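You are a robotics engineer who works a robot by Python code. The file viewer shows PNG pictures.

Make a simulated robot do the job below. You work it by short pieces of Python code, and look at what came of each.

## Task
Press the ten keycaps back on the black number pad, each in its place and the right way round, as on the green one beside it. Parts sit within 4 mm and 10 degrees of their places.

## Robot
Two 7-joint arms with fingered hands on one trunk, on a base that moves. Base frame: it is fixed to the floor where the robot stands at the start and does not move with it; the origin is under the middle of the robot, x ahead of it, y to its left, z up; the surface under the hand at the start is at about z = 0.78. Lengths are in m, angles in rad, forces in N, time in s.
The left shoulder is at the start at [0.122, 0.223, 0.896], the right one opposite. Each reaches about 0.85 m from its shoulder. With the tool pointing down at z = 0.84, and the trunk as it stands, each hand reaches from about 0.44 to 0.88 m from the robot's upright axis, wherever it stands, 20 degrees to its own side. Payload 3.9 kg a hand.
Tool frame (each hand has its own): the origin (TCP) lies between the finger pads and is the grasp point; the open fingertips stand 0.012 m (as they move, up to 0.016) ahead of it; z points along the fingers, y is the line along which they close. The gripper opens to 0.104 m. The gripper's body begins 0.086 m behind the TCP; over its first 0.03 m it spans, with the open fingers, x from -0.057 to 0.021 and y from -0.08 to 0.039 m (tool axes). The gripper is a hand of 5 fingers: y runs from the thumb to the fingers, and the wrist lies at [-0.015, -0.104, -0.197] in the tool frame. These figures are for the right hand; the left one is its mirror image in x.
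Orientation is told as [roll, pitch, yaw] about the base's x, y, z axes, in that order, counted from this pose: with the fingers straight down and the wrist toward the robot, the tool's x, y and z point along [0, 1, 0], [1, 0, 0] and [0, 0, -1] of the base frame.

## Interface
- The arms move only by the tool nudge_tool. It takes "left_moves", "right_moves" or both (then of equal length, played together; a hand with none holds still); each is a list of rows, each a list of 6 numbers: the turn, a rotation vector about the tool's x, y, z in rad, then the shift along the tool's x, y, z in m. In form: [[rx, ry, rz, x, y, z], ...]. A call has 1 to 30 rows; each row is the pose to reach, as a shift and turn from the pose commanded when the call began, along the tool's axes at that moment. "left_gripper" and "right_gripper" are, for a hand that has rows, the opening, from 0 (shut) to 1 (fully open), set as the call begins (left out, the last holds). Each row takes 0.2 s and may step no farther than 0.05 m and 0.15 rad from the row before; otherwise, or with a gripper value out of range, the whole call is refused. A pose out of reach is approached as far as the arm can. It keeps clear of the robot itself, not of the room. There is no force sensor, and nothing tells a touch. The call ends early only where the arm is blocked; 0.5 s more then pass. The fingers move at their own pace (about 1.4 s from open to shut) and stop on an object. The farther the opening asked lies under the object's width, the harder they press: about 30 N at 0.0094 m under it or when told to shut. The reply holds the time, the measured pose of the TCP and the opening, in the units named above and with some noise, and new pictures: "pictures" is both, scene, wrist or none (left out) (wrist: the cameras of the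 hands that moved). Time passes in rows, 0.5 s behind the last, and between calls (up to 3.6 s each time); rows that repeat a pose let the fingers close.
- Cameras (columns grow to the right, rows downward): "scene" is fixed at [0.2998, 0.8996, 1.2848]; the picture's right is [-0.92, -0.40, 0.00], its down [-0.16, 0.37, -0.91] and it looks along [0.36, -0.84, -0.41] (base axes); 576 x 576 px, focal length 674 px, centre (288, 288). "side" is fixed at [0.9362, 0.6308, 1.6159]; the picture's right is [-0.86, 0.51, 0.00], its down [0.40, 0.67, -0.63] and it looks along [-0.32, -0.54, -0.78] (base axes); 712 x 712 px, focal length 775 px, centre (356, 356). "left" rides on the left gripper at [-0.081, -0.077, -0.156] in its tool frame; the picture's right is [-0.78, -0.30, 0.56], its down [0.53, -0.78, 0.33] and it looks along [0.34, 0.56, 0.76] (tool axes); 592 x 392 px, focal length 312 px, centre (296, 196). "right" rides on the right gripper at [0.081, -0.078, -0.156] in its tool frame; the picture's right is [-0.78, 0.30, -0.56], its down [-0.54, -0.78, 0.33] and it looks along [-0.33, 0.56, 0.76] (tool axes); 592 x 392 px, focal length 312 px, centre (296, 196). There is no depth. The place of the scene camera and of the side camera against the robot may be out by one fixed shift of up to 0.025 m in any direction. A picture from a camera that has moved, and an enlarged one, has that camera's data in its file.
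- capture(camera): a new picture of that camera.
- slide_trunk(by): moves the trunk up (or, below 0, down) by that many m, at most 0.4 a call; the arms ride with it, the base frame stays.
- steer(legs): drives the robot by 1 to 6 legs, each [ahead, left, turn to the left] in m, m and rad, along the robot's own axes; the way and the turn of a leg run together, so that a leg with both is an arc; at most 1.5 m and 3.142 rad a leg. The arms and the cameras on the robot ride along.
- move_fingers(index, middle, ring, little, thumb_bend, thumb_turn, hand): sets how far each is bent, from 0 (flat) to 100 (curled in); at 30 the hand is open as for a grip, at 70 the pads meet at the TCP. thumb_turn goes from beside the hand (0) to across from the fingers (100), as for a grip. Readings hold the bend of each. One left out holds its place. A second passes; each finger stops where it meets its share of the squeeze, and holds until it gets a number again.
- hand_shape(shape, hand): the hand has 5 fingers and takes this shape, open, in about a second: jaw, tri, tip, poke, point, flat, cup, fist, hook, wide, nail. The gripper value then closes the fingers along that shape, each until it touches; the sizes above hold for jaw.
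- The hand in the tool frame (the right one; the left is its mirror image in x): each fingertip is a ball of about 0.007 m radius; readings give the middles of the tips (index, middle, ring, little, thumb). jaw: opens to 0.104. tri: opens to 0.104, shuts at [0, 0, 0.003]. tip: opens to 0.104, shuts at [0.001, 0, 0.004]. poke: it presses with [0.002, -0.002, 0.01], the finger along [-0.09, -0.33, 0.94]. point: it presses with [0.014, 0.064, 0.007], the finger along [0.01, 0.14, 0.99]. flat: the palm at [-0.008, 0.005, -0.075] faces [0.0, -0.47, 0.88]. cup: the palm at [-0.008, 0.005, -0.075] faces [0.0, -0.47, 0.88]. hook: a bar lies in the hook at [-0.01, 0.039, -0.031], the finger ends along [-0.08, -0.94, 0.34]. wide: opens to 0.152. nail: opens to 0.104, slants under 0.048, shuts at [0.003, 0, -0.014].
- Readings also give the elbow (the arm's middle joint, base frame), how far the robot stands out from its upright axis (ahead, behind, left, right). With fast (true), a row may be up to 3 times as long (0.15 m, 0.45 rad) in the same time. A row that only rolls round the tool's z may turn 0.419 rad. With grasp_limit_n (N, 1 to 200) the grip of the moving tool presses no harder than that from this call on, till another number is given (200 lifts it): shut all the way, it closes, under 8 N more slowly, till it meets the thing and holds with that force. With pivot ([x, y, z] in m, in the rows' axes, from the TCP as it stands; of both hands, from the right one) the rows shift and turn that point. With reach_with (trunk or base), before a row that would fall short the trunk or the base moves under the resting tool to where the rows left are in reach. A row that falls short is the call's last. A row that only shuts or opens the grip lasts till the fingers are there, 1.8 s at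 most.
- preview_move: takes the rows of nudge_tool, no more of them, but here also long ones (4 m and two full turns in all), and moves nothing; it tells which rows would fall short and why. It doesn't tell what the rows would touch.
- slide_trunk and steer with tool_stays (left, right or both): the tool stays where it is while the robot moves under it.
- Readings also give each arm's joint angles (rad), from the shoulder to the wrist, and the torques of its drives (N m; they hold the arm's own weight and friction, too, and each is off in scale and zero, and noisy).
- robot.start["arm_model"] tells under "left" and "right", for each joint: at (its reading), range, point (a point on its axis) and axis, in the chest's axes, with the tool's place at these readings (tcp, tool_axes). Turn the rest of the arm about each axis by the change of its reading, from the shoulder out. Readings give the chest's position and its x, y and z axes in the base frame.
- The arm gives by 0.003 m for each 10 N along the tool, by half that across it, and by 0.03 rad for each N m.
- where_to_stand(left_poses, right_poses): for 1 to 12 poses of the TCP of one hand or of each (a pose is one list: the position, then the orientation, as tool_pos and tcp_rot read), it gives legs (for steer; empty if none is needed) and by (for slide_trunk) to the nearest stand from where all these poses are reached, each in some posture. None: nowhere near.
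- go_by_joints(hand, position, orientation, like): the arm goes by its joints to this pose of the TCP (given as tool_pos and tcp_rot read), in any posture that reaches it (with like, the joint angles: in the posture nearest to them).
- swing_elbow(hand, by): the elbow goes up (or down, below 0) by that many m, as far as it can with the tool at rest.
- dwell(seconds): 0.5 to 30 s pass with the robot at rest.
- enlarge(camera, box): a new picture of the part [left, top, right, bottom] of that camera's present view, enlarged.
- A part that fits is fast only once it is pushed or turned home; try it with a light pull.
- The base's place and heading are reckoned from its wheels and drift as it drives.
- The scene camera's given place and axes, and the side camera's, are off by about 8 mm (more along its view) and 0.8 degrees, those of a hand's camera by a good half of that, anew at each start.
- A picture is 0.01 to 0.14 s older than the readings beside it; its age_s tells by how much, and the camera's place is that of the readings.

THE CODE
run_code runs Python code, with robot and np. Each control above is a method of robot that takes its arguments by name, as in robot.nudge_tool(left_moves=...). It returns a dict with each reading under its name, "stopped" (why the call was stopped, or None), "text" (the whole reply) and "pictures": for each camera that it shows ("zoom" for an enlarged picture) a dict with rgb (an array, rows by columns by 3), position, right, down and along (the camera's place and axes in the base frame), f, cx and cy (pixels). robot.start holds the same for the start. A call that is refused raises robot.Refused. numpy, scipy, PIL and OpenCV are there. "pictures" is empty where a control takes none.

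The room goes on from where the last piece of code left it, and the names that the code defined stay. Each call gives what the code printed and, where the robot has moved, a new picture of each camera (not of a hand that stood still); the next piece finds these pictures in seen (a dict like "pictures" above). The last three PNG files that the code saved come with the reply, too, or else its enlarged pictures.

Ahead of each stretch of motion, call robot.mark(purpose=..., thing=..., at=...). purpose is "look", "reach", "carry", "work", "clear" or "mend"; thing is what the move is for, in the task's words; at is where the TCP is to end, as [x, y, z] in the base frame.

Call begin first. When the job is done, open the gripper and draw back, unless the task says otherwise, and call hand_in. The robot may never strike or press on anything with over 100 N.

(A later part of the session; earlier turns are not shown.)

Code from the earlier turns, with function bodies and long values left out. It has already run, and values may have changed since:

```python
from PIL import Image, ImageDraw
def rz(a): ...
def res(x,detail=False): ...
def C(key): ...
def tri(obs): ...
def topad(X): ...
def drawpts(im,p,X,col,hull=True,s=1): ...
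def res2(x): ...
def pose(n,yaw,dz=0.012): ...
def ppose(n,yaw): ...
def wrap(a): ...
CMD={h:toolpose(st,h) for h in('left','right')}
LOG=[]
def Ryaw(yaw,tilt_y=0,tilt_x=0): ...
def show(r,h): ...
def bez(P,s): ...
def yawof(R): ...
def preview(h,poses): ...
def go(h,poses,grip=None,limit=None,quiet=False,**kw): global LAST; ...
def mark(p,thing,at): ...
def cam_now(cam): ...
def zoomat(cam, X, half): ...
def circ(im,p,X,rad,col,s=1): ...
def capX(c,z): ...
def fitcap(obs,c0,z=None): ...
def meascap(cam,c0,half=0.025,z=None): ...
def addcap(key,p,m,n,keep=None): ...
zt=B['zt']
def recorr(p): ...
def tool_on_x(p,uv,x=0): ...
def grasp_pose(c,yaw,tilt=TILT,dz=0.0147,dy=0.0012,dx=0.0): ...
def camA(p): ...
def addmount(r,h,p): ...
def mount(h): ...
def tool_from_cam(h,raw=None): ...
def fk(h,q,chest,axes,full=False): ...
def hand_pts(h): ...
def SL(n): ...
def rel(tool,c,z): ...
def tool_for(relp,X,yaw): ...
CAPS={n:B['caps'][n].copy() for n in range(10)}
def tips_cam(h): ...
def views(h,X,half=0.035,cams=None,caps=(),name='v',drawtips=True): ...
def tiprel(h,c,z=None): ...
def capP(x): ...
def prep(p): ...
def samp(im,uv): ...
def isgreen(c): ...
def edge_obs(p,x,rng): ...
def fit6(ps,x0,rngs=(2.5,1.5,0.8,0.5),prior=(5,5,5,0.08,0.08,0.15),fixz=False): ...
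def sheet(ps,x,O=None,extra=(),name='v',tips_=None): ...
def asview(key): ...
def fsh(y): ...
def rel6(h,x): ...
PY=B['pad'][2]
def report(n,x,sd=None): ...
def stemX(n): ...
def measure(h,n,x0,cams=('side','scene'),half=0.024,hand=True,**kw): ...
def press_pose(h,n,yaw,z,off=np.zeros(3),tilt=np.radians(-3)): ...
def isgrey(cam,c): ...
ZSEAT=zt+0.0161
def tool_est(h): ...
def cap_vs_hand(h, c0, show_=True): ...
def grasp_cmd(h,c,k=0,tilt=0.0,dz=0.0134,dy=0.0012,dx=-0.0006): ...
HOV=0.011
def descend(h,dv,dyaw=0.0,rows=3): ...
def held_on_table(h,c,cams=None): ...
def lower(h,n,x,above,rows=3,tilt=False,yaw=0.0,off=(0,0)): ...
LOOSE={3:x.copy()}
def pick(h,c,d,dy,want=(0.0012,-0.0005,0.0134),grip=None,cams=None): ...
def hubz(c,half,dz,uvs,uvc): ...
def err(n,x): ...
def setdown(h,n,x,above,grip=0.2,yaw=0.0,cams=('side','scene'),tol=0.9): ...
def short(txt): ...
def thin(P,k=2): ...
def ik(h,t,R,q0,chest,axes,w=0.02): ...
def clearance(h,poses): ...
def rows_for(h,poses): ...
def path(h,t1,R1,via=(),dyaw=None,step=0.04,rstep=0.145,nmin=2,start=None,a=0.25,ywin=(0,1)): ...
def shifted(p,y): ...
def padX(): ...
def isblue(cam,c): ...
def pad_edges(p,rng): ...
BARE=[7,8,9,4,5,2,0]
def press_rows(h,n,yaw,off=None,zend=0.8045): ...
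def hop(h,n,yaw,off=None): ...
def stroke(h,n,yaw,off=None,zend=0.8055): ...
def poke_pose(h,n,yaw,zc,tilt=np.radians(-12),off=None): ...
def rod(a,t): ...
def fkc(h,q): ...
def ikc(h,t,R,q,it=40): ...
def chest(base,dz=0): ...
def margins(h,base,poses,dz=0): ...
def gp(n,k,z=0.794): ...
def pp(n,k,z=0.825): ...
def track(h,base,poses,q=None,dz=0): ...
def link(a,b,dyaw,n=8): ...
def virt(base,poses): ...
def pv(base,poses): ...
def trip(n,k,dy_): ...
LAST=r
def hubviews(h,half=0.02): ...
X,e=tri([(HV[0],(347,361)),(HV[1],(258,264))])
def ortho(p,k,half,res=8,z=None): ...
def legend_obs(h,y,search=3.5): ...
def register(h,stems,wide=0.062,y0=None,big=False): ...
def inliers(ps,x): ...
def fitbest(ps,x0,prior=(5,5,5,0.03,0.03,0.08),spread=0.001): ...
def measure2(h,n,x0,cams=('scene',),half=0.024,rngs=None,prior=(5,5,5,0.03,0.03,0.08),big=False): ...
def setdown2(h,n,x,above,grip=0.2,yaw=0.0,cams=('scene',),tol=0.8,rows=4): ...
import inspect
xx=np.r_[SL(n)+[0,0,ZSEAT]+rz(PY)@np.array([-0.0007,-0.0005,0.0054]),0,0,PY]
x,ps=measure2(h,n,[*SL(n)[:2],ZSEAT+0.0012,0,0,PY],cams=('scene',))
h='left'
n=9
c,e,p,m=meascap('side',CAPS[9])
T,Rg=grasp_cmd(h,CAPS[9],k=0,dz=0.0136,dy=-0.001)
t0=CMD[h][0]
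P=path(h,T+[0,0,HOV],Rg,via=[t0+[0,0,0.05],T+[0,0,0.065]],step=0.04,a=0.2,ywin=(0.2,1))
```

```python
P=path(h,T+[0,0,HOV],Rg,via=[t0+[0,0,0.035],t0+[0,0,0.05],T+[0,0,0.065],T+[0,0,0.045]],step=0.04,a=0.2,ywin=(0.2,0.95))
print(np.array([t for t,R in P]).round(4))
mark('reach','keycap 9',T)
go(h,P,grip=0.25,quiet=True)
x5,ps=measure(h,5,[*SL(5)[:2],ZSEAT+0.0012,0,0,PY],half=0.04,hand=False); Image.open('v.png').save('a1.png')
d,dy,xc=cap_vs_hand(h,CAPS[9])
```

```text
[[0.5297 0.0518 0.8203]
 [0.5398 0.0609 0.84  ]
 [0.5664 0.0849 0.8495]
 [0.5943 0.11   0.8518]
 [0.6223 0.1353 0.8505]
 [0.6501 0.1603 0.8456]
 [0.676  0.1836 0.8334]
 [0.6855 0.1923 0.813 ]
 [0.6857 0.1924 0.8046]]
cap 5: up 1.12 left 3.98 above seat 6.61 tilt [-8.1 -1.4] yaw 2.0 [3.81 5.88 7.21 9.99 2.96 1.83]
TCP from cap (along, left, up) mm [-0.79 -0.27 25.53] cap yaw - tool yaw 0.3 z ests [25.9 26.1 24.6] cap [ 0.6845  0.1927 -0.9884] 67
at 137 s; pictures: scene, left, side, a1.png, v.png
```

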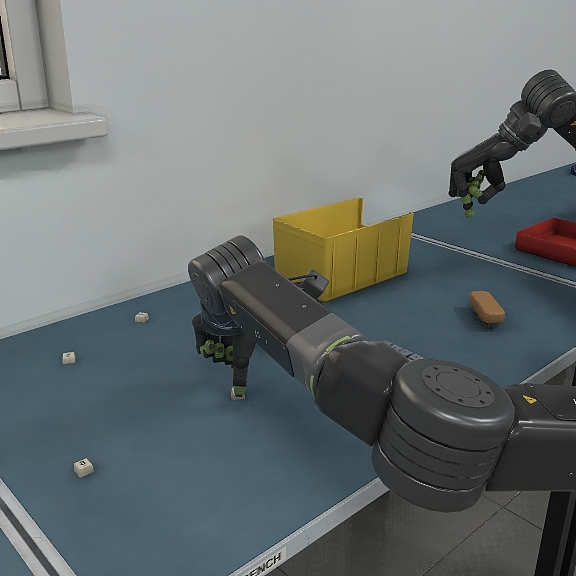

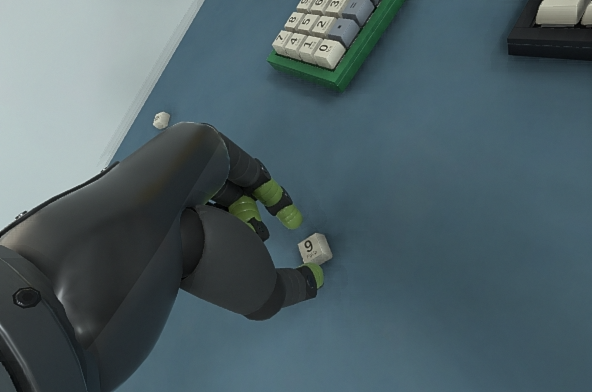

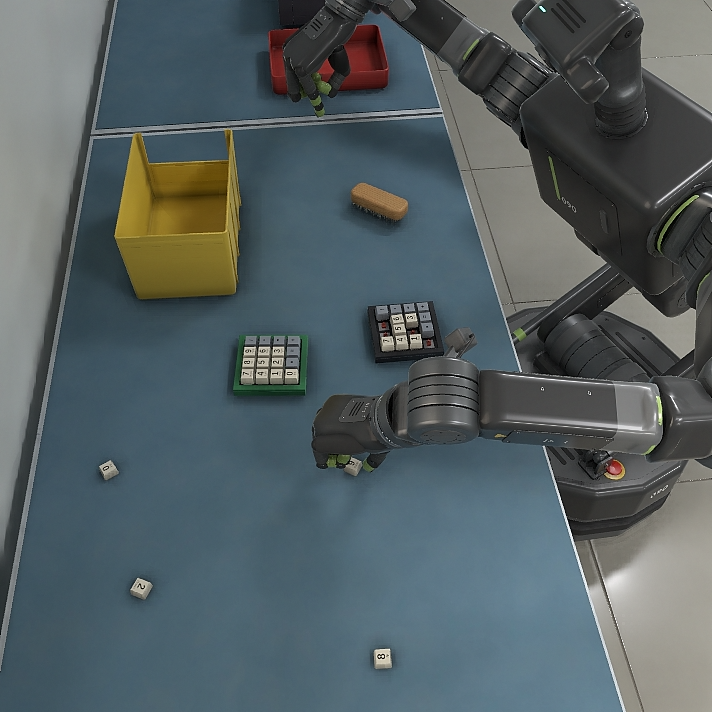

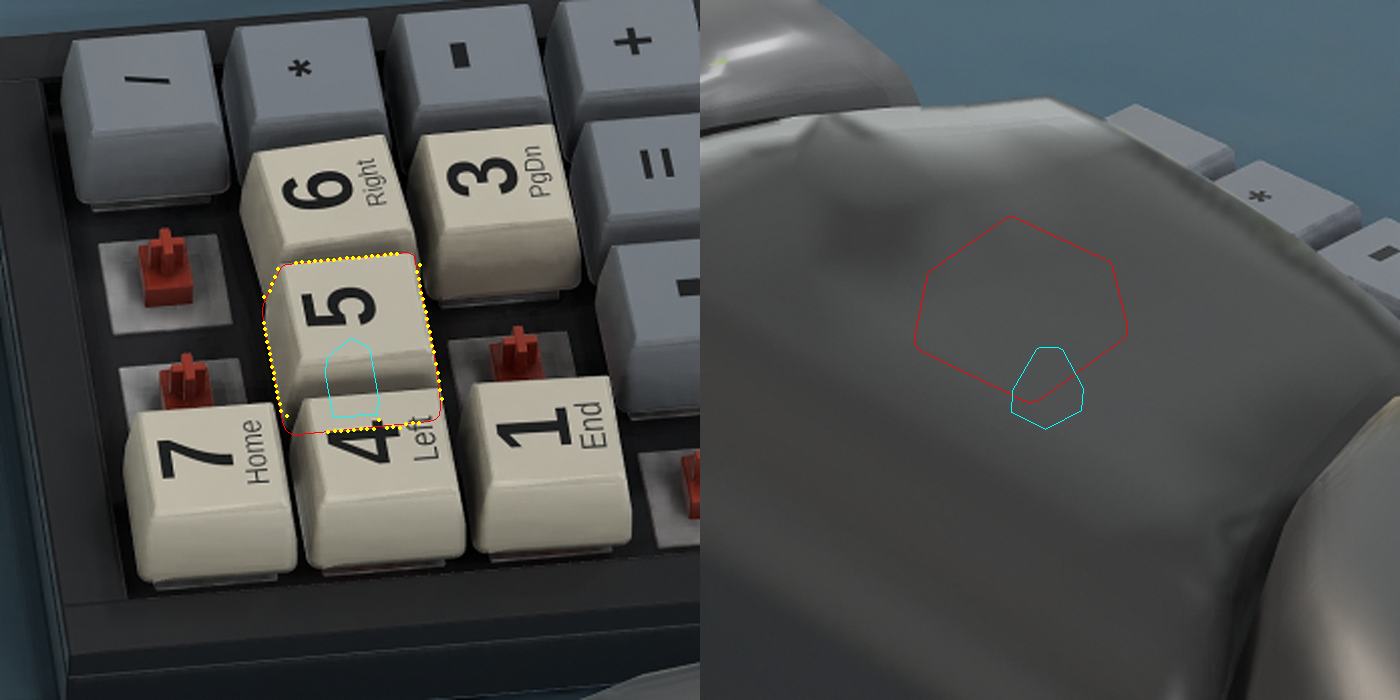

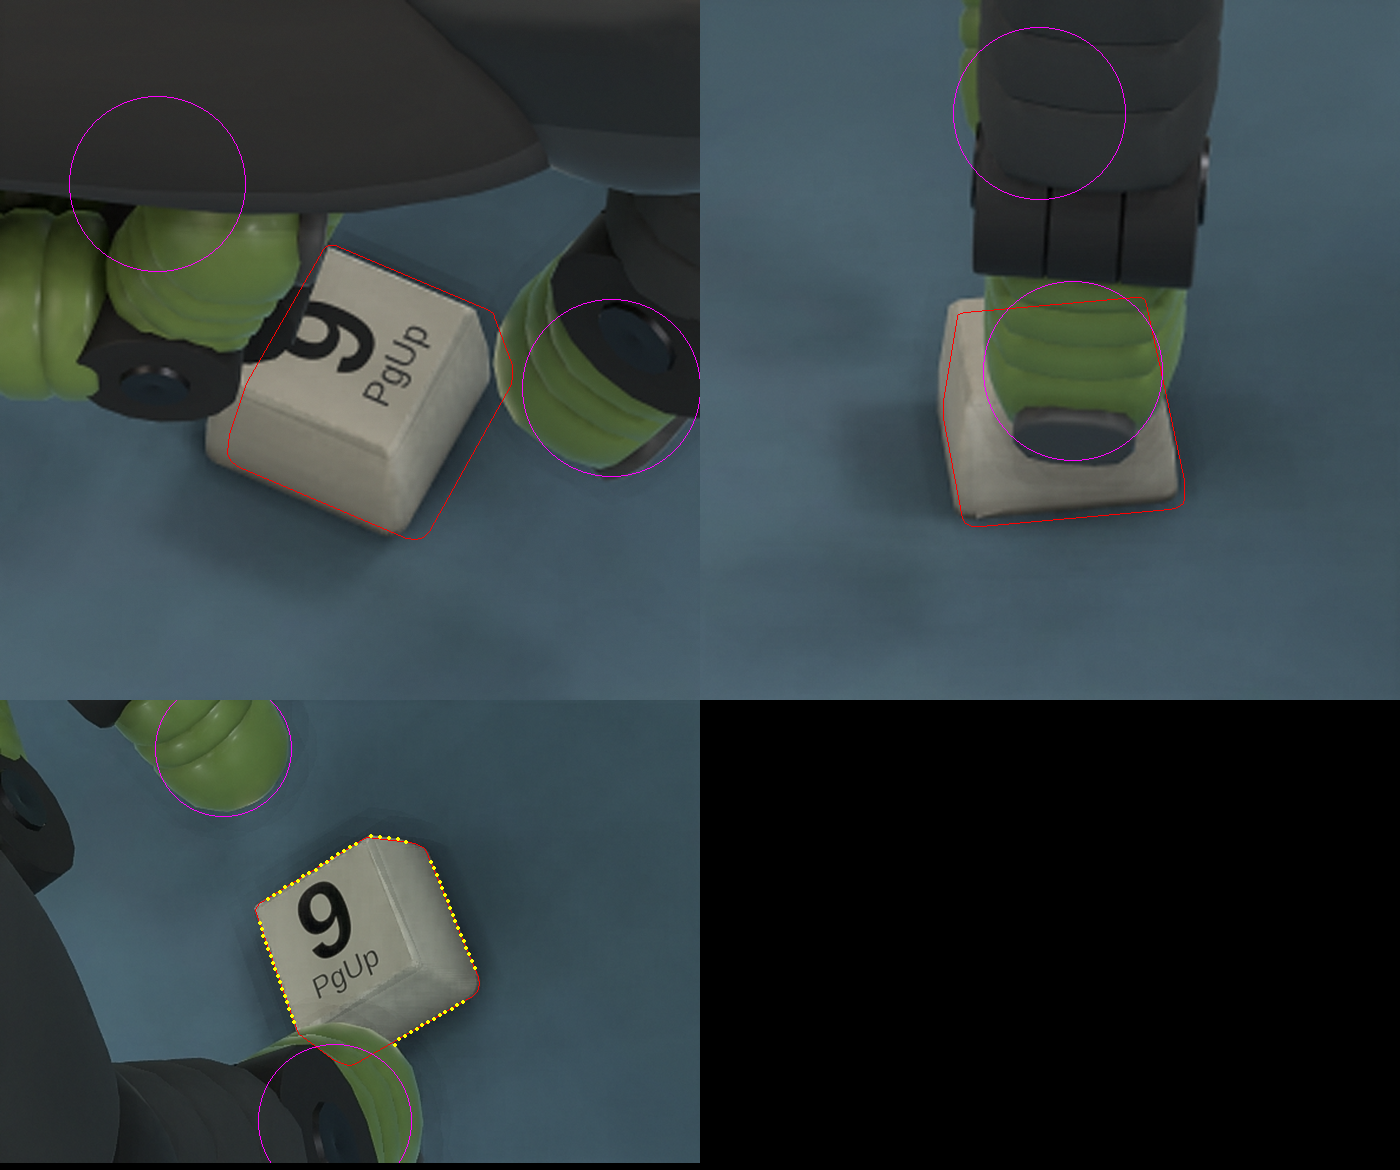

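```python
x,ps=pick(h,CAPS[9],d,0,want=(-0.001,-0.0007,0.0131),cams=('scene','left'))
print(LAST['left_opening'] if 'left_opening' in LAST else [k for k in LAST if 'left' in k])
hv=hubviews(h)
```

```text
descend [ -0.2   1.  -12.4] 0.0
t 138.9 stopped None pos [0.6853, 0.1926, 0.7948] rot [0.0, 0.004, -0.994] gap 0.0125
 cmd [0.6864 0.1931 0.7922] [ 0.     0.    -0.995]
 bend [65.0, 95.0, 97.0, 98.0, 65.0, 100.0] tips [-0.0013, 0.0124, 0.0049] [0.0005, -0.0138, 0.0032]
 q [2.238, 0.737, -1.681, 1.288, 2.026, -1.103, -0.499] tau [15.69, -0.95, 6.79, -1.04, 0.2, 0.51, 0.09] elbow [0.3687, 0.4305, 0.9598]
cap shift [-0.91 -0.41 -1.23] -0.1 z ests [14.8 14.7 12.2] tips [[11.7, -0.7, 10.2], [-14.5, 1.1, 12.0]]
['left_tool_pos', 'left_tcp_rot', 'left_finger_gap', 'left_shape', 'left_bend', 'left_fingertips', 'left_joint angles', 'left_joint torques', 'left_elbow', "left joints allow a turn about the tool's z of", 'trunk travel left (down, up)']
at 139 s; pictures: scene, left, side, v.png, a1.png
```

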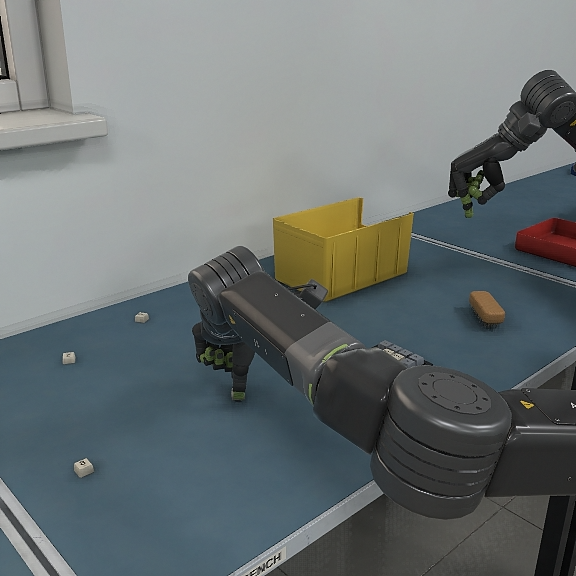

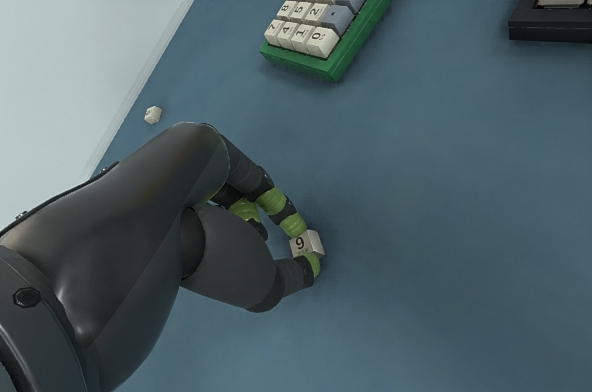

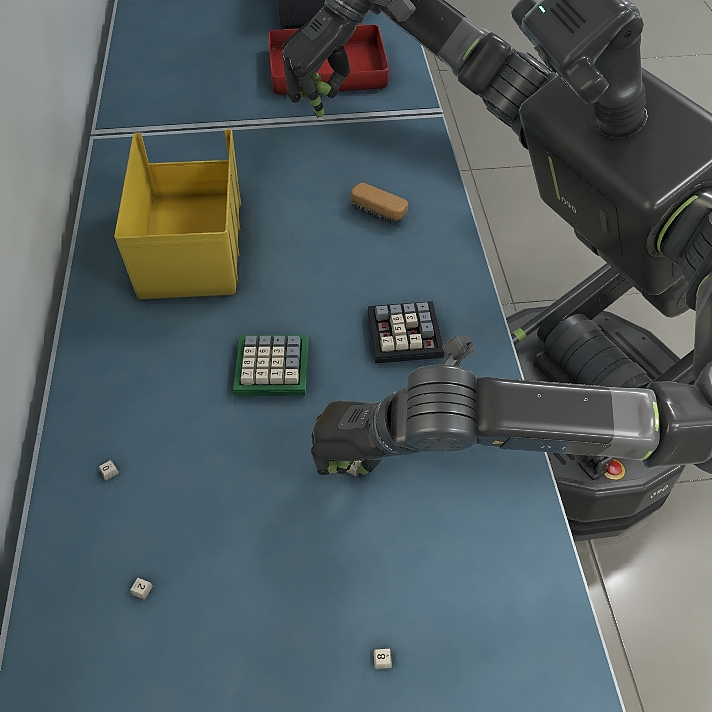

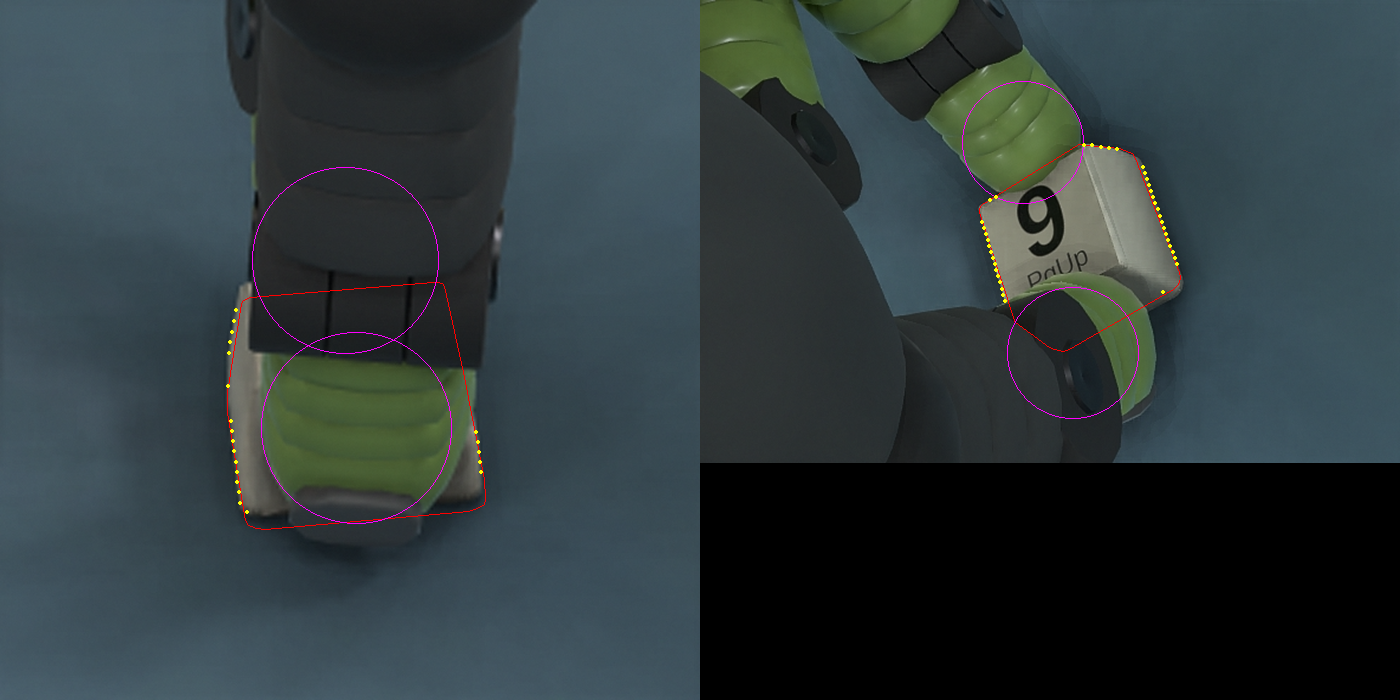

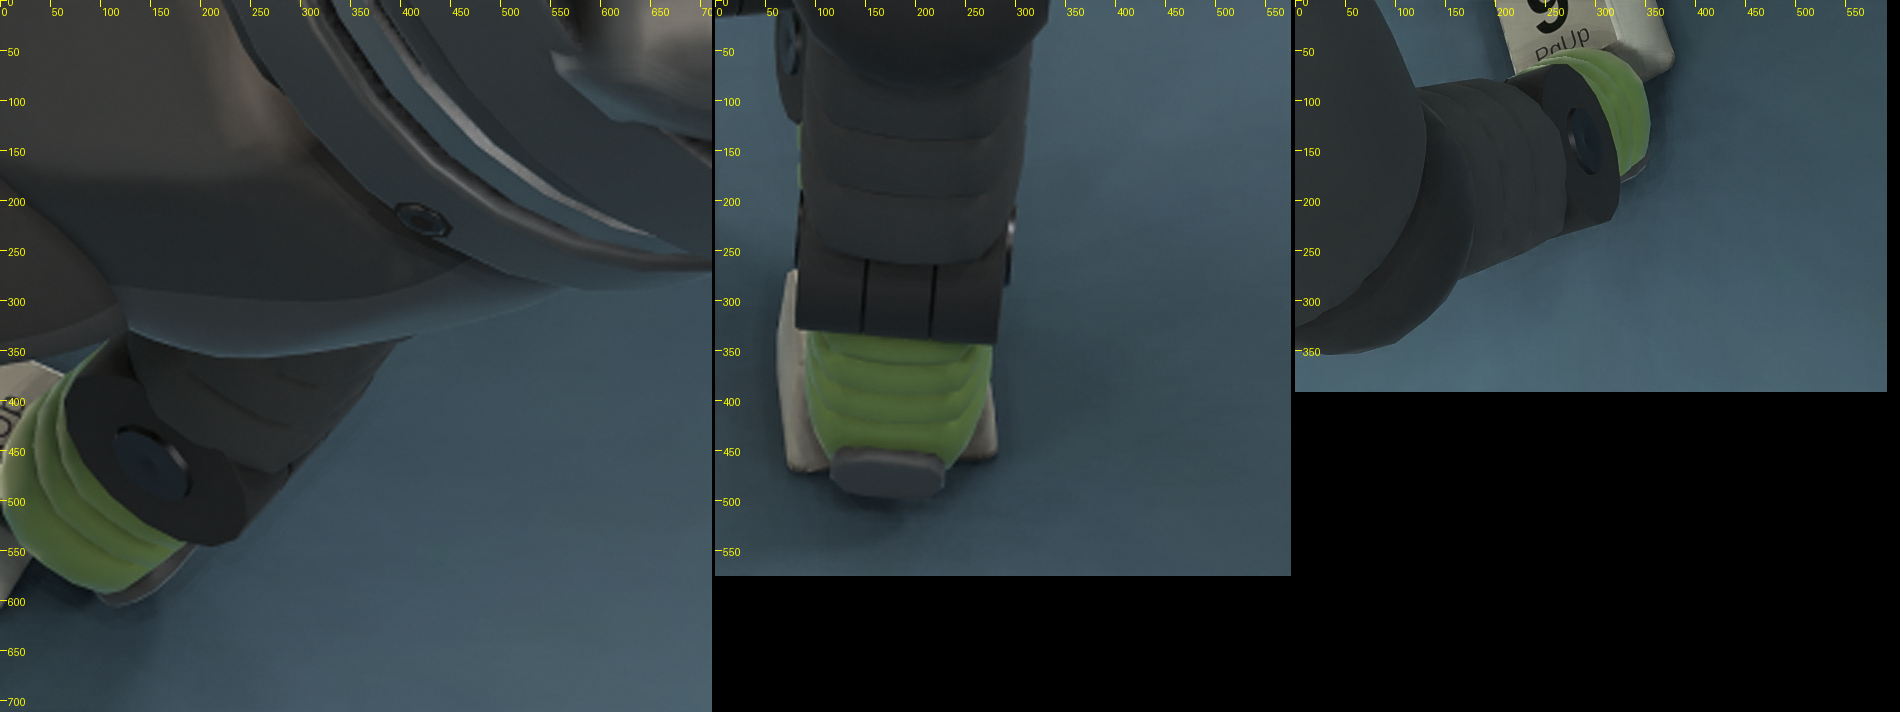

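```python
for hh,cmd,r in LOG[-14:]:
    print(hh,cmd[0].round(4),np.round(r[hh+'_tool_pos'],4),r[hh+'_finger_gap'],np.round(r[hh+'_fingertips'][0],4),np.round(r[hh+'_fingertips'][4],4))
# left hub from side cam, on the plane given by the scene cam's left edge of the hinge
a,b,c_=hv
def ray(p,uv): 
    d=p['along']+p['right']*(uv[0]-p['cx'])/p['f']+p['down']*(uv[1]-p['cy'])/p['f']; return p['position'],d/np.linalg.norm(d)
c9=CAPS[9]
for v in (200,230,260,290):
    X,e=tri([(a,np.array([150.,463.])),(b,np.array([82.,v]))]); print(v,((X-[c9[0],c9[1],zt])@rz(c9[2])*1000).round(1),e)
X,e=tri([(c_,np.array([289.,140.])),(b,np.array([297.,243.]))]); print('right hub',((X-[c9[0],c9[1],zt])@rz(c9[2])*1000).round(1),e)
```

```text
right [0.5338 0.0646 0.8326] [0.5326 0.0646 0.8333] 0.0231 [0.0005 0.0185 0.0043] [ 0.0006 -0.0188  0.0032]
right [0.5338 0.0646 0.8251] [0.5336 0.0655 0.8256] 0.0001 [0.002  0.0013 0.0031] [ 0.0058 -0.0034 -0.0413]
right [0.5338 0.0646 0.8081] [0.5317 0.0634 0.8133] 0.0001 [ 0.0018 -0.0001  0.0025] [ 0.0058 -0.0034 -0.0413]
right [ 0.47 -0.28  0.94] [ 0.4699 -0.2785  0.9409] 0.0001 [ 0.0036 -0.0018  0.0023] [ 0.0058 -0.0034 -0.0413]
left [0.5318 0.275  0.8066] [0.5299 0.2738 0.8087] 0.0286 [-0.0009  0.0201  0.0048] [ 0.0001 -0.021   0.0027]
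left [0.5325 0.2763 0.7918] [0.5308 0.2757 0.7924] 0.0286 [-0.0009  0.0201  0.0048] [ 0.0001 -0.021   0.0027]
left [0.5325 0.2763 0.7918] [0.531  0.2757 0.7927] 0.0134 [-0.0018  0.0146  0.0044] [ 0.     -0.0128  0.0033]
left [0.5256 0.0493 0.8237] [0.523  0.0482 0.8252] 0.0133 [0.0002 0.0137 0.0042] [ 0.     -0.0128  0.0033]
left [0.5287 0.0515 0.8131] [0.5275 0.0501 0.816 ] 0.0133 [0.0002 0.0137 0.0042] [ 0.     -0.0128  0.0033]
left [0.5296 0.0516 0.812 ] [0.527  0.05   0.8142] 0.0133 [0.0002 0.0137 0.0042] [ 0.     -0.0128  0.0033]
left [0.5296 0.0516 0.812 ] [0.5271 0.05   0.8144] 0.0195 [0.0004 0.0172 0.0038] [ 0.0004 -0.018   0.0027]
left [0.6857 0.1924 0.8046] [0.6846 0.1918 0.8059] 0.0245 [-0.0002  0.02    0.0043] [ 0.0012 -0.0209  0.0035]
left [0.6864 0.1931 0.7922] [0.6846 0.1924 0.7954] 0.0245 [-0.0002  0.02    0.0043] [ 0.0012 -0.0209  0.0035]
left [0.6864 0.1931 0.7922] [0.6853 0.1926 0.7948] 0.0125 [-0.0013  0.0124  0.0049] [ 0.0005 -0.0138  0.0032]
Traceback (most recent call last):
  File "code92", line 9, in <module>
    X,e=tri([(a,np.array([150.,463.])),(b,np.array([82.,v]))]); print(v,((X-[c9[0],c9[1],zt])@rz(c9[2])*1000).round(1),e)
        ~~~^^^^^^^^^^^^^^^^^^^^^^^^^^^^^^^^^^^^^^^^^^^^^^^^^^^
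  File "code11", line 11, in tri
    o,d=ray(p,u,v); d=d/np.linalg.norm(d); M=np.eye(3)-np.outer(d,d); A+=M; b+=M@o
        ~~~^^^^^^^
TypeError: ray() takes 2 positional arguments but 3 were given
at 139 s; pictures: none, as the robot has not moved
```

```python
def ray(p,u,v):
    d=p['along']+p['right']*(u-p['cx'])/p['f']+p['down']*(v-p['cy'])/p['f']; return p['position'],d
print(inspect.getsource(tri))
pa,pb,pc=hv
for v in (200,230,260,290):
    X,e=tri([(pa,np.array([150.,463.])),(pb,np.array([82.,v]))]); print(v,((X-[c9[0],c9[1],zt])@rz(c9[2])*1000).round(1),e)
X,e=tri([(pc,np.array([289.,140.])),(pb,np.array([297.,243.]))]); print('right hub',((X-[c9[0],c9[1],zt])@rz(c9[2])*1000).round(1),e)
import re
src=[inspect.getsource(f) for k,f in globals().items() if inspect.isfunction(f) and f.__module__ in('__main__',None) or False] if False else None
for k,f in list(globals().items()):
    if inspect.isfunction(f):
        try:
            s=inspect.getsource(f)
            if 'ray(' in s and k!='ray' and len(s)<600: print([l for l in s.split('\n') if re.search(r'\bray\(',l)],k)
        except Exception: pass
```

```text
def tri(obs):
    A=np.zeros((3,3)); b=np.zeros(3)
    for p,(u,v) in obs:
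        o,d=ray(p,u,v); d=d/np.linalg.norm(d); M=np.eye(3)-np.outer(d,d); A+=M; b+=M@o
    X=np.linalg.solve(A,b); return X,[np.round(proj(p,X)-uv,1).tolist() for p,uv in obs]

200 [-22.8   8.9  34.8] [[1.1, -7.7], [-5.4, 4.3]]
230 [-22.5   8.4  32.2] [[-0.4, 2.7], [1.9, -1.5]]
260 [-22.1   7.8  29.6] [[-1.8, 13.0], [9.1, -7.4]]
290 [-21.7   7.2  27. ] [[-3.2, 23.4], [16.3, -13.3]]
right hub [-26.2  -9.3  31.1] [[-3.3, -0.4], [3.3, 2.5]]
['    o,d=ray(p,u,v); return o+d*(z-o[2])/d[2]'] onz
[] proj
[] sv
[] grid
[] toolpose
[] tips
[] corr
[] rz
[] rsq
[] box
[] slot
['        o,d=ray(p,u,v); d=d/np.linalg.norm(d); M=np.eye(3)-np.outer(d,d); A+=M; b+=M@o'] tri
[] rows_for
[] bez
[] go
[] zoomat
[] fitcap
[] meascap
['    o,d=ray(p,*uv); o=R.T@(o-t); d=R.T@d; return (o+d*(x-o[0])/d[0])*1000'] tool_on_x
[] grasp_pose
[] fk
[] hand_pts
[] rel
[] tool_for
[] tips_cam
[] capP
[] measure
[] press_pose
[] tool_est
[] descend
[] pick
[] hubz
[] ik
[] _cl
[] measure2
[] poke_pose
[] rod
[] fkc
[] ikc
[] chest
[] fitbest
at 139 s; pictures: none, as the robot has not moved
```

```python
t0,Ra=CMD[h]
mark('mend','keycap 9',t0-[0,0,0.0017])
go(h,[(t0-[0,0,0.0008],Ra),(t0-[0,0,0.0017],Ra)],grip=0.18,quiet=True)
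go(h,[CMD[h]],grip=0,limit=3)
x,ps=held_on_table(h,CAPS[9],('scene','left'))
hv=hubviews(h)
```

```text
t 141.6 stopped None pos [0.6848, 0.194, 0.7931] rot [0.0, 0.002, -0.994] gap 0.0127
 cmd [0.6864 0.1931 0.7905] [ 0.     0.    -0.995]
 bend [64.0, 96.0, 98.0, 99.0, 65.0, 100.0] tips [-0.0006, 0.0129, 0.0035] [0.0004, -0.0136, 0.0027]
 q [2.234, 0.737, -1.681, 1.288, 2.026, -1.1, -0.501] tau [14.84, -0.23, 6.3, -1.03, 0.11, 0.3, 0.07] elbow [0.373, 0.4273, 0.9547]
cap shift [-1.24 -0.76  0.57] -0.6 z ests [13.1 12.8 10.5] tips [[12.2, 1.0, 8.0], [-14.3, 2.0, 8.9]]
at 142 s; pictures: scene, side, v.png, a1.png
```

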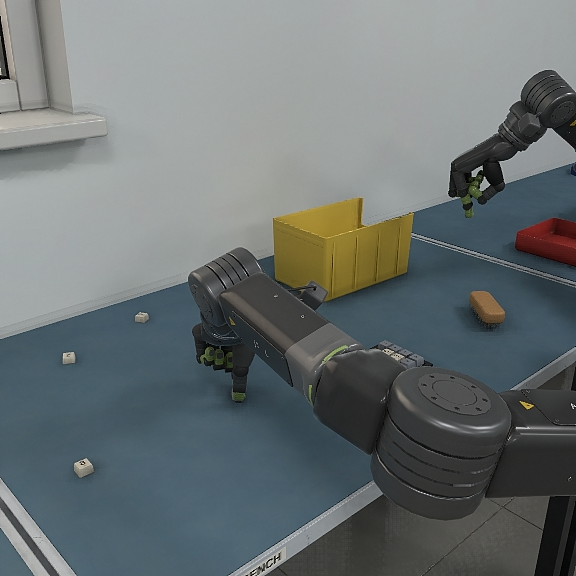

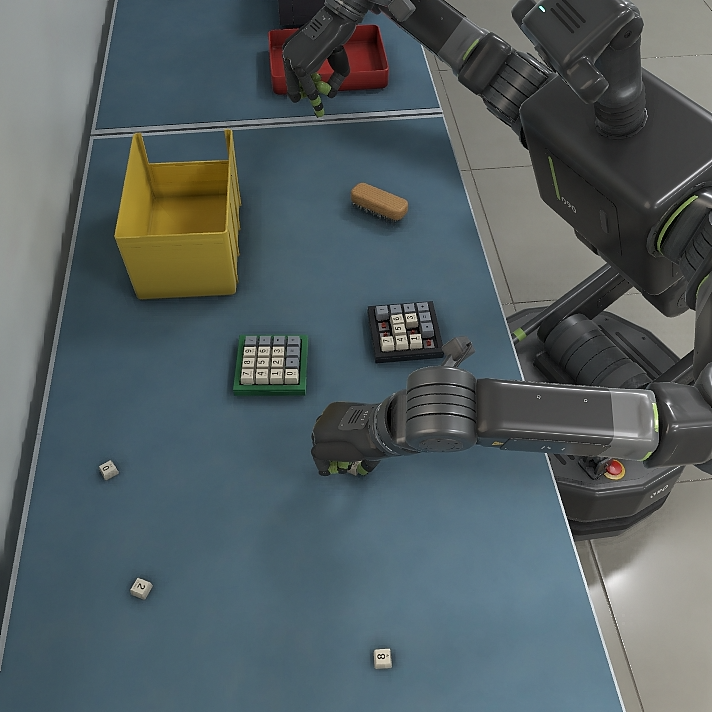

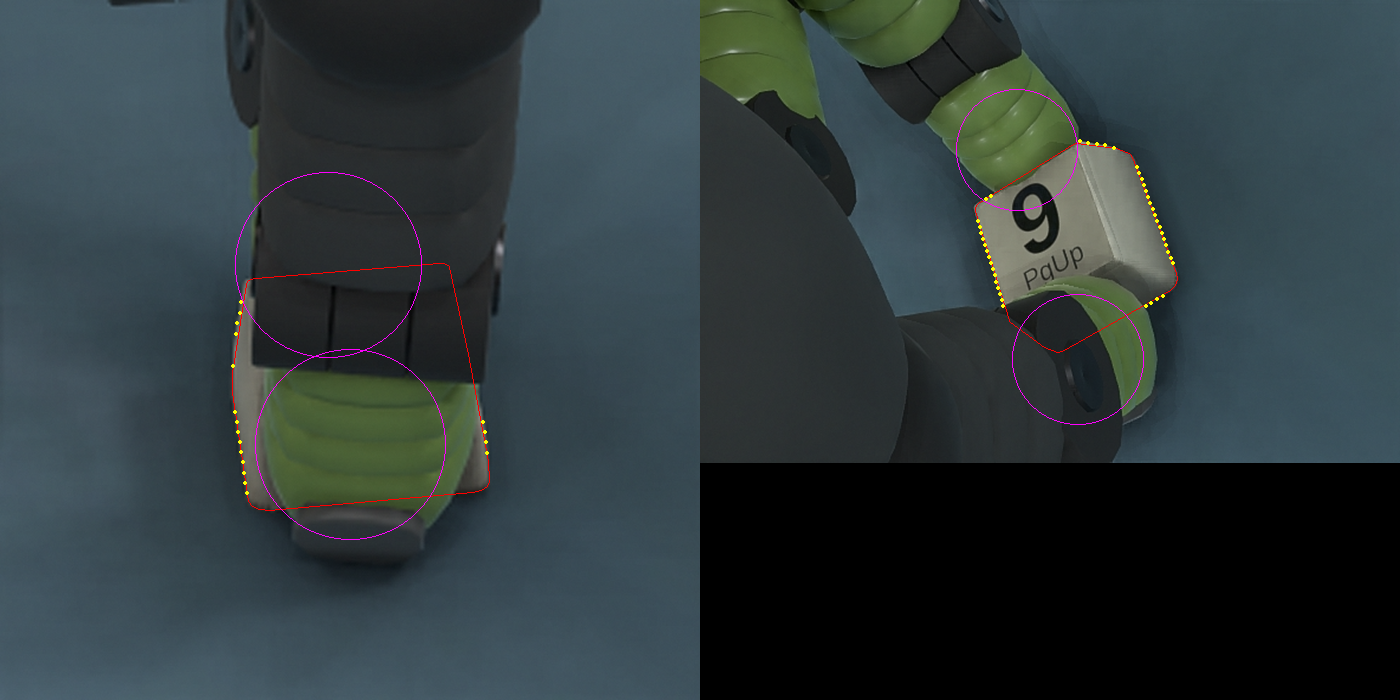

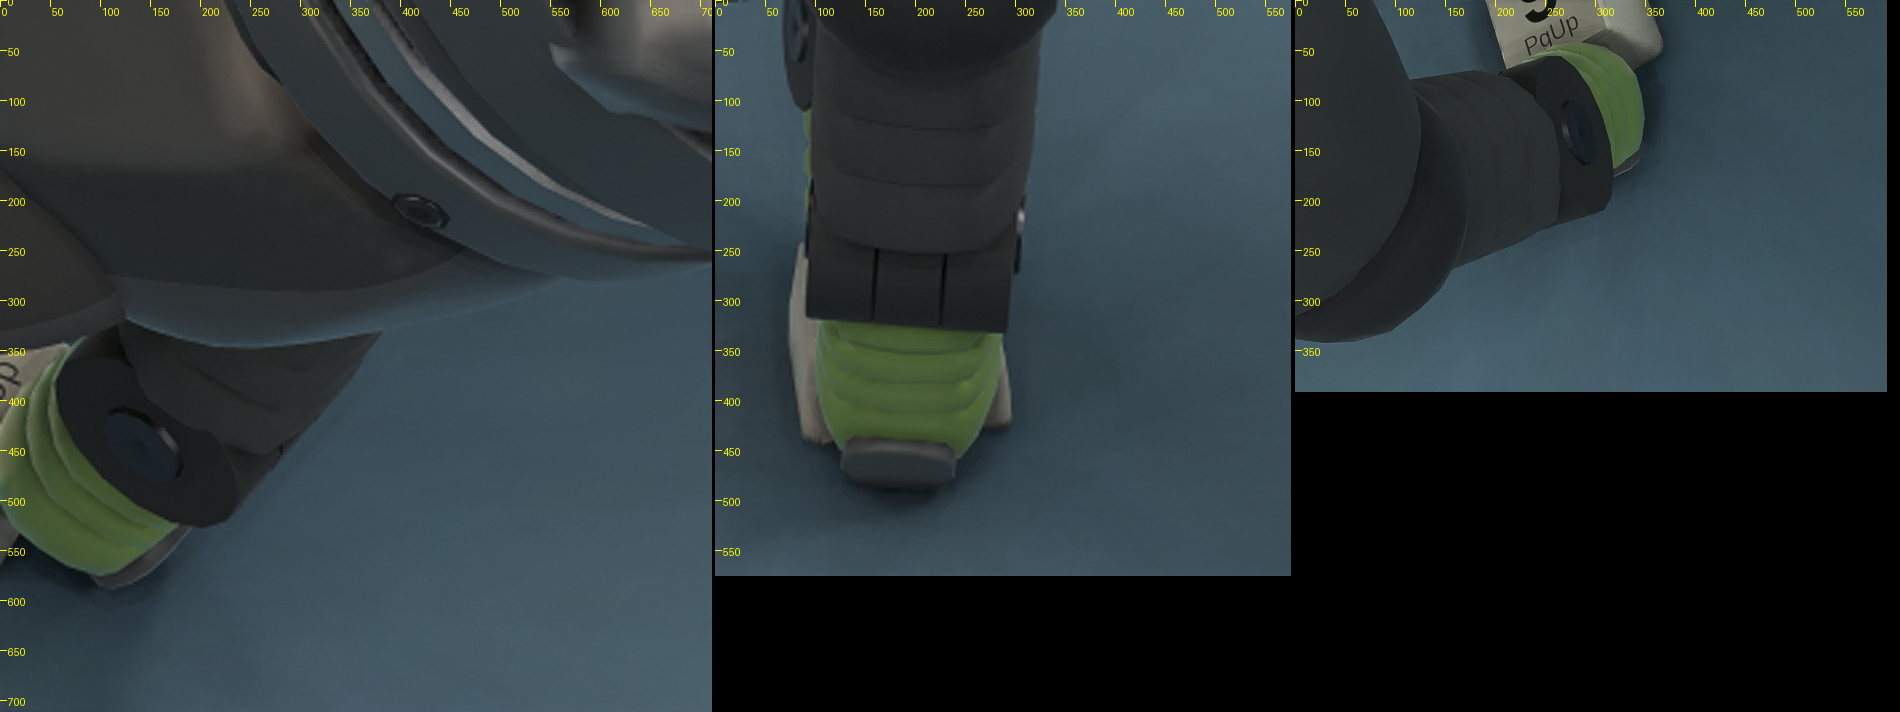

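```python
n=9
xg=x.copy(); xg[2]=zt; xg[:2]=(x[:2]+CAPS[9][:2])/2
REL=rel6(h,xg); T,Rp=tool_for(REL,SL(n)+[0,0,ZSEAT+0.0160],PY); T=T+[0.0012,0.0013,0]
t0=CMD[h][0]
P=path(h,T,Rp,via=[t0+[0,0,0.03],t0+[0,0,0.06],T+[0,0,0.03],T+[0,0,0.015]],step=0.035,a=0.2,ywin=(0.12,0.92))
print(np.array([t for t,R in P]).round(4)); print(short(preview(h,P)))
mark('carry','keycap 9',T)
go(h,P)
x,ps=measure2(h,n,[*SL(n)[:2],ZSEAT+0.0155,0,0,PY],rngs=(4,3,2,1.2,0.8,0.5))
```

```text
[[0.6863 0.193  0.7972]
 [0.6807 0.1866 0.8151]
 [0.6618 0.1654 0.8297]
 [0.6399 0.1408 0.8371]
 [0.6176 0.1156 0.8411]
 [0.5951 0.0904 0.8427]
 [0.5726 0.0651 0.842 ]
 [0.5515 0.0413 0.838 ]
 [0.5397 0.028  0.8291]
 [0.5388 0.027  0.8226]]
every row is in reach
t 144.1 stopped None pos [0.5372, 0.0259, 0.8258] rot [0.002, 0.001, -0.419] gap 0.0128
 cmd [0.5388 0.027  0.8226] [ 0.      0.     -0.4174]
 bend [64.0, 96.0, 98.0, 100.0, 65.0, 100.0] tips [-0.0006, 0.0129, 0.0035] [0.0004, -0.0136, 0.0027]
 q [2.634, 0.518, -1.894, 2.0, 1.508, -1.037, 1.134] tau [11.63, -0.23, 6.03, -3.65, -0.66, 0.22, 0.04] elbow [0.356, 0.3677, 1.0712]
register left legends [3, 1, '/', '*', '-', '+', '=', '.'] stems [2, 0] edges 32 [ 0.4  -2.27 -1.42] [ 2.2 -2.1 -2. ] legend rms 0.08
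cap 9: up -0.62 left -0.07 above seat 16.00 tilt [-0.7 -0.9] yaw -1.0 [0.21 0.15 0.1  0.91 1.29 1.11]
at 144 s; pictures: scene, left, side, v.png
```

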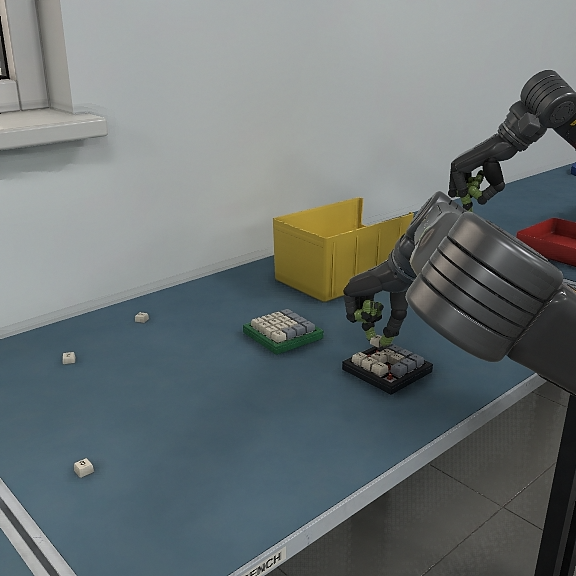

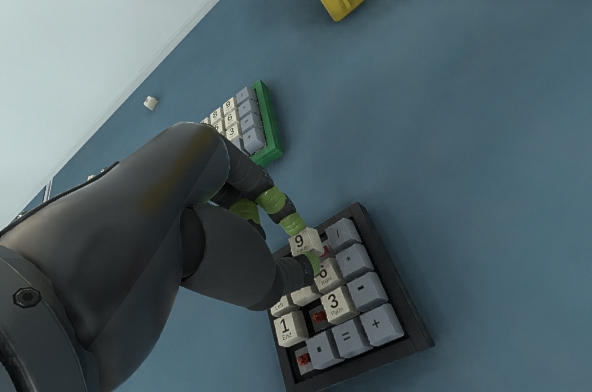

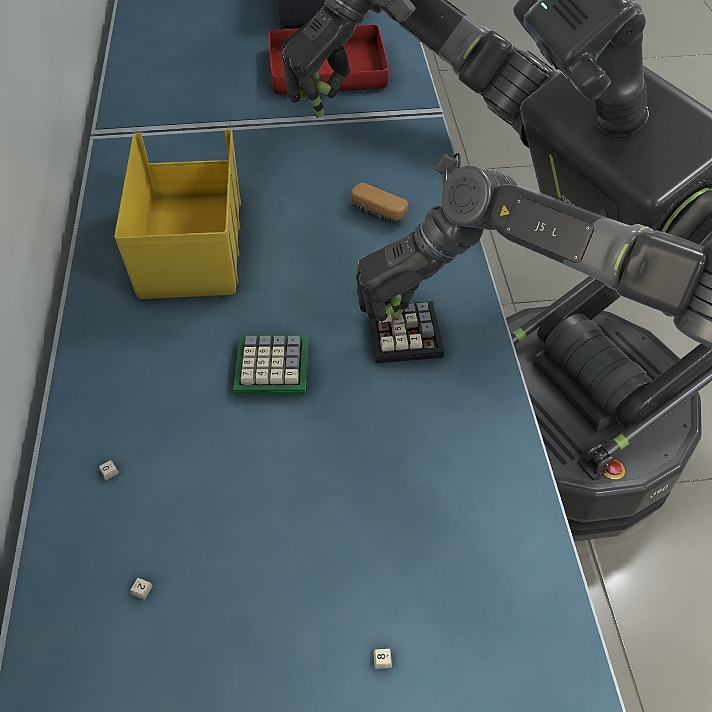

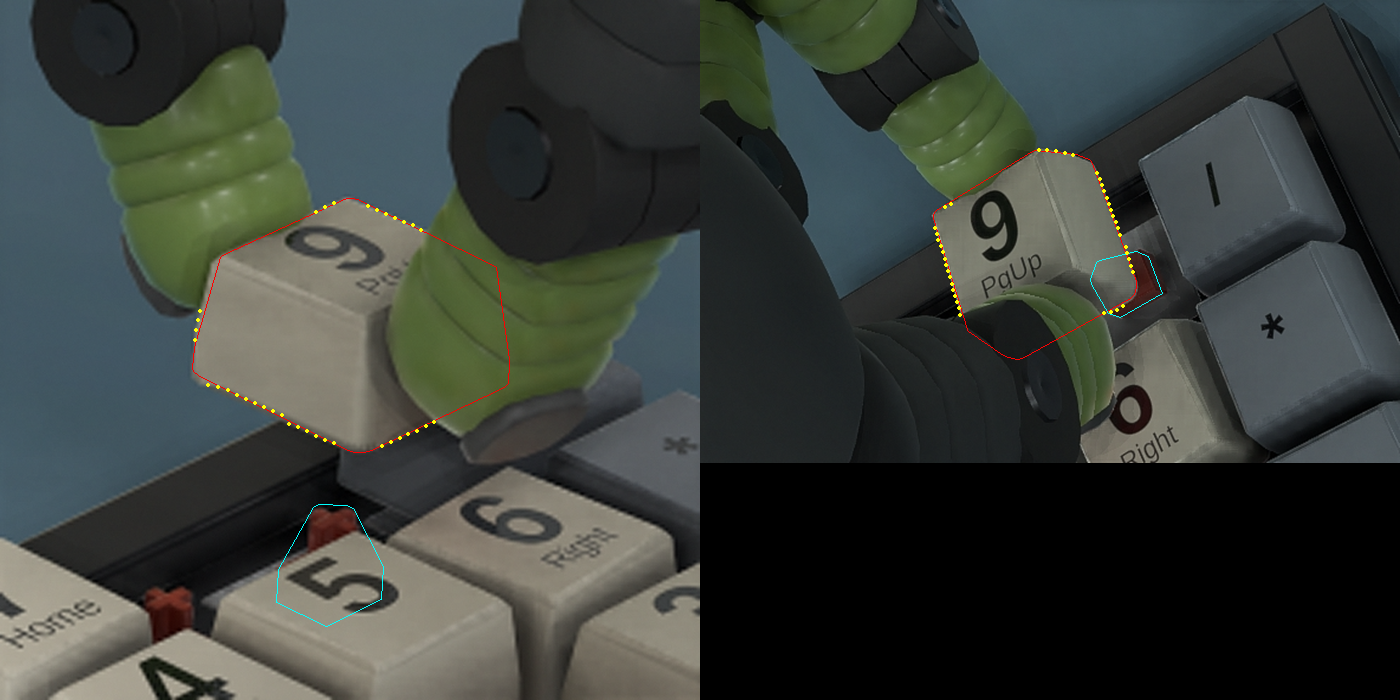

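```python
P=lower(h,n,x,0.0080,rows=3,yaw=0.0,off=(0.0002,0.0001))
mark('carry','keycap 9',P[-1][0])
go(h,P,quiet=True)
x,ps=measure2(h,n,[*SL(n)[:2],ZSEAT+0.0083,0,0,PY])
```

```text
register left legends [3, 1, '/', '*', '-', '+', '=', '.'] stems [2, 0] edges 33 [ 0.1  -2.71 -0.82] [ 2.  -2.5 -2.6] legend rms 0.08
cap 9: up 0.48 left 0.44 above seat 7.93 tilt [-2.8  0.2] yaw 0.8 [0.23 0.13 0.1  0.94 1.47 0.99]
at 146 s; pictures: scene, left, side, v.png
```

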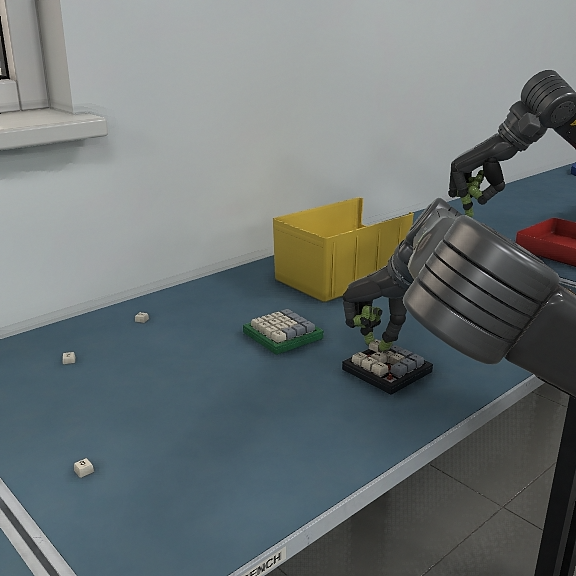

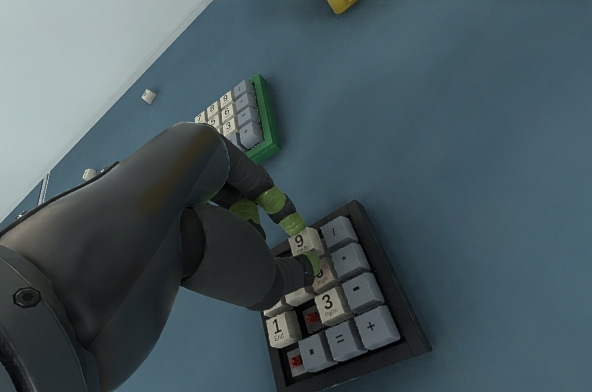

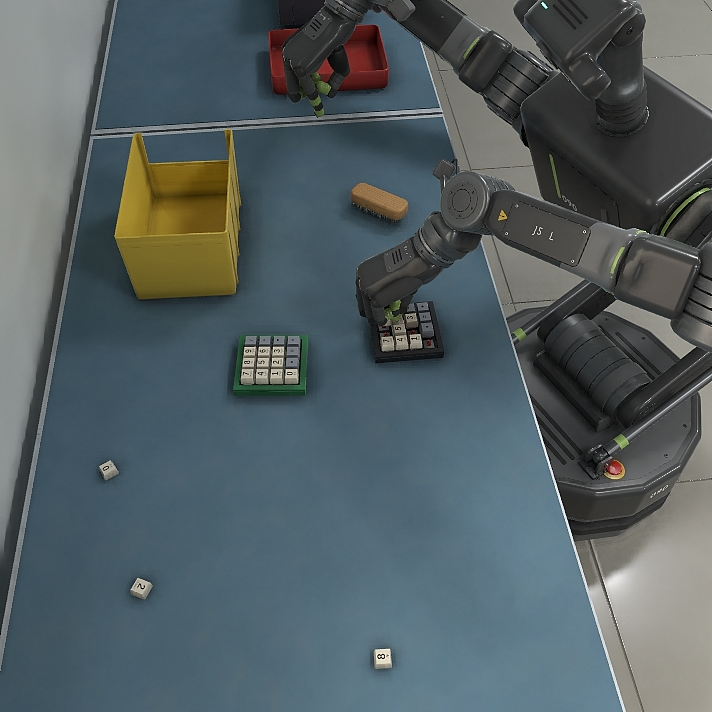

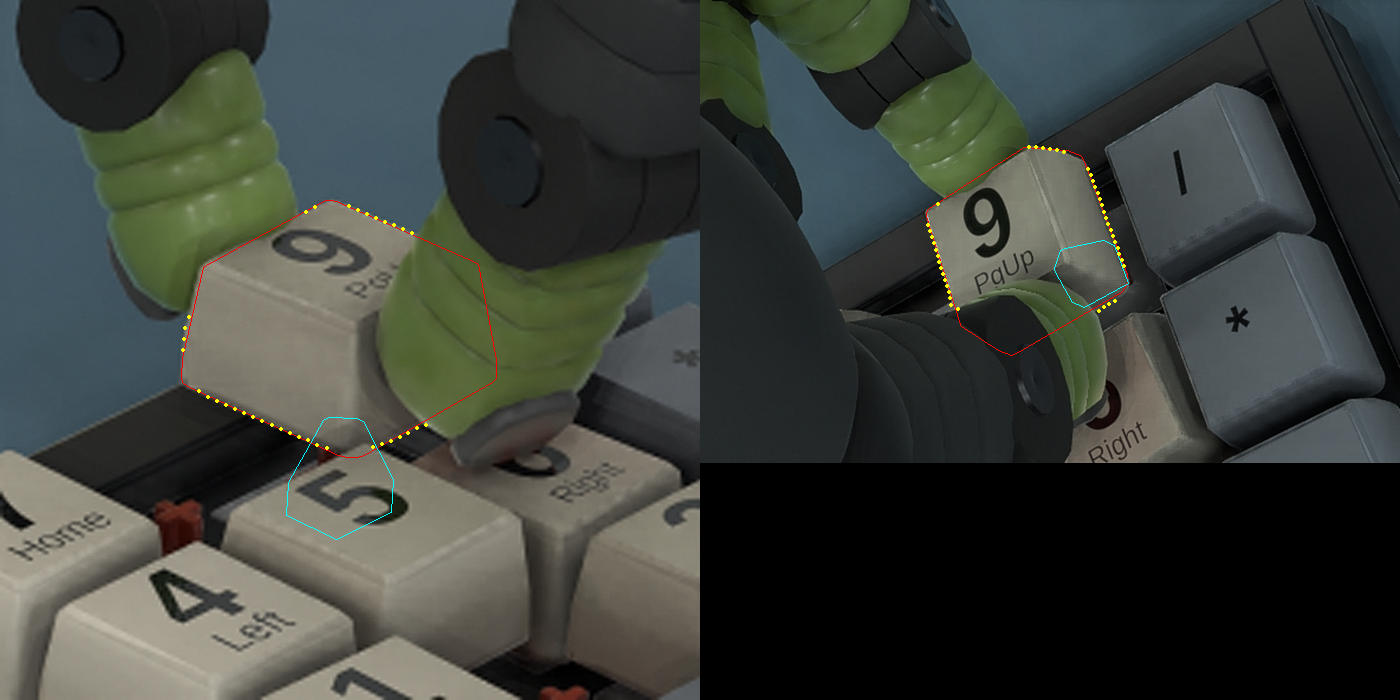

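```python
mark('clear','keycap 9',CMD[h][0])
go(h,[CMD[h]],grip=0.2,quiet=True)
x,ps=measure2(h,n,[*SL(n)[:2],ZSEAT+0.0012,0,0,PY])
```

```text
register left legends [3, 1, '/', '*', '-', '+', '=', '.'] stems [2, 0] edges 35 [ 0.15 -2.69 -0.88] [ 1.9 -2.1 -2.7] legend rms 0.08
cap 9: up 0.49 left -0.38 above seat 0.72 tilt [-2.4 -1.5] yaw -4.0 [0.17 0.16 0.13 1.68 1.4  1.28]
at 147 s; pictures: scene, left, side, v.png
```

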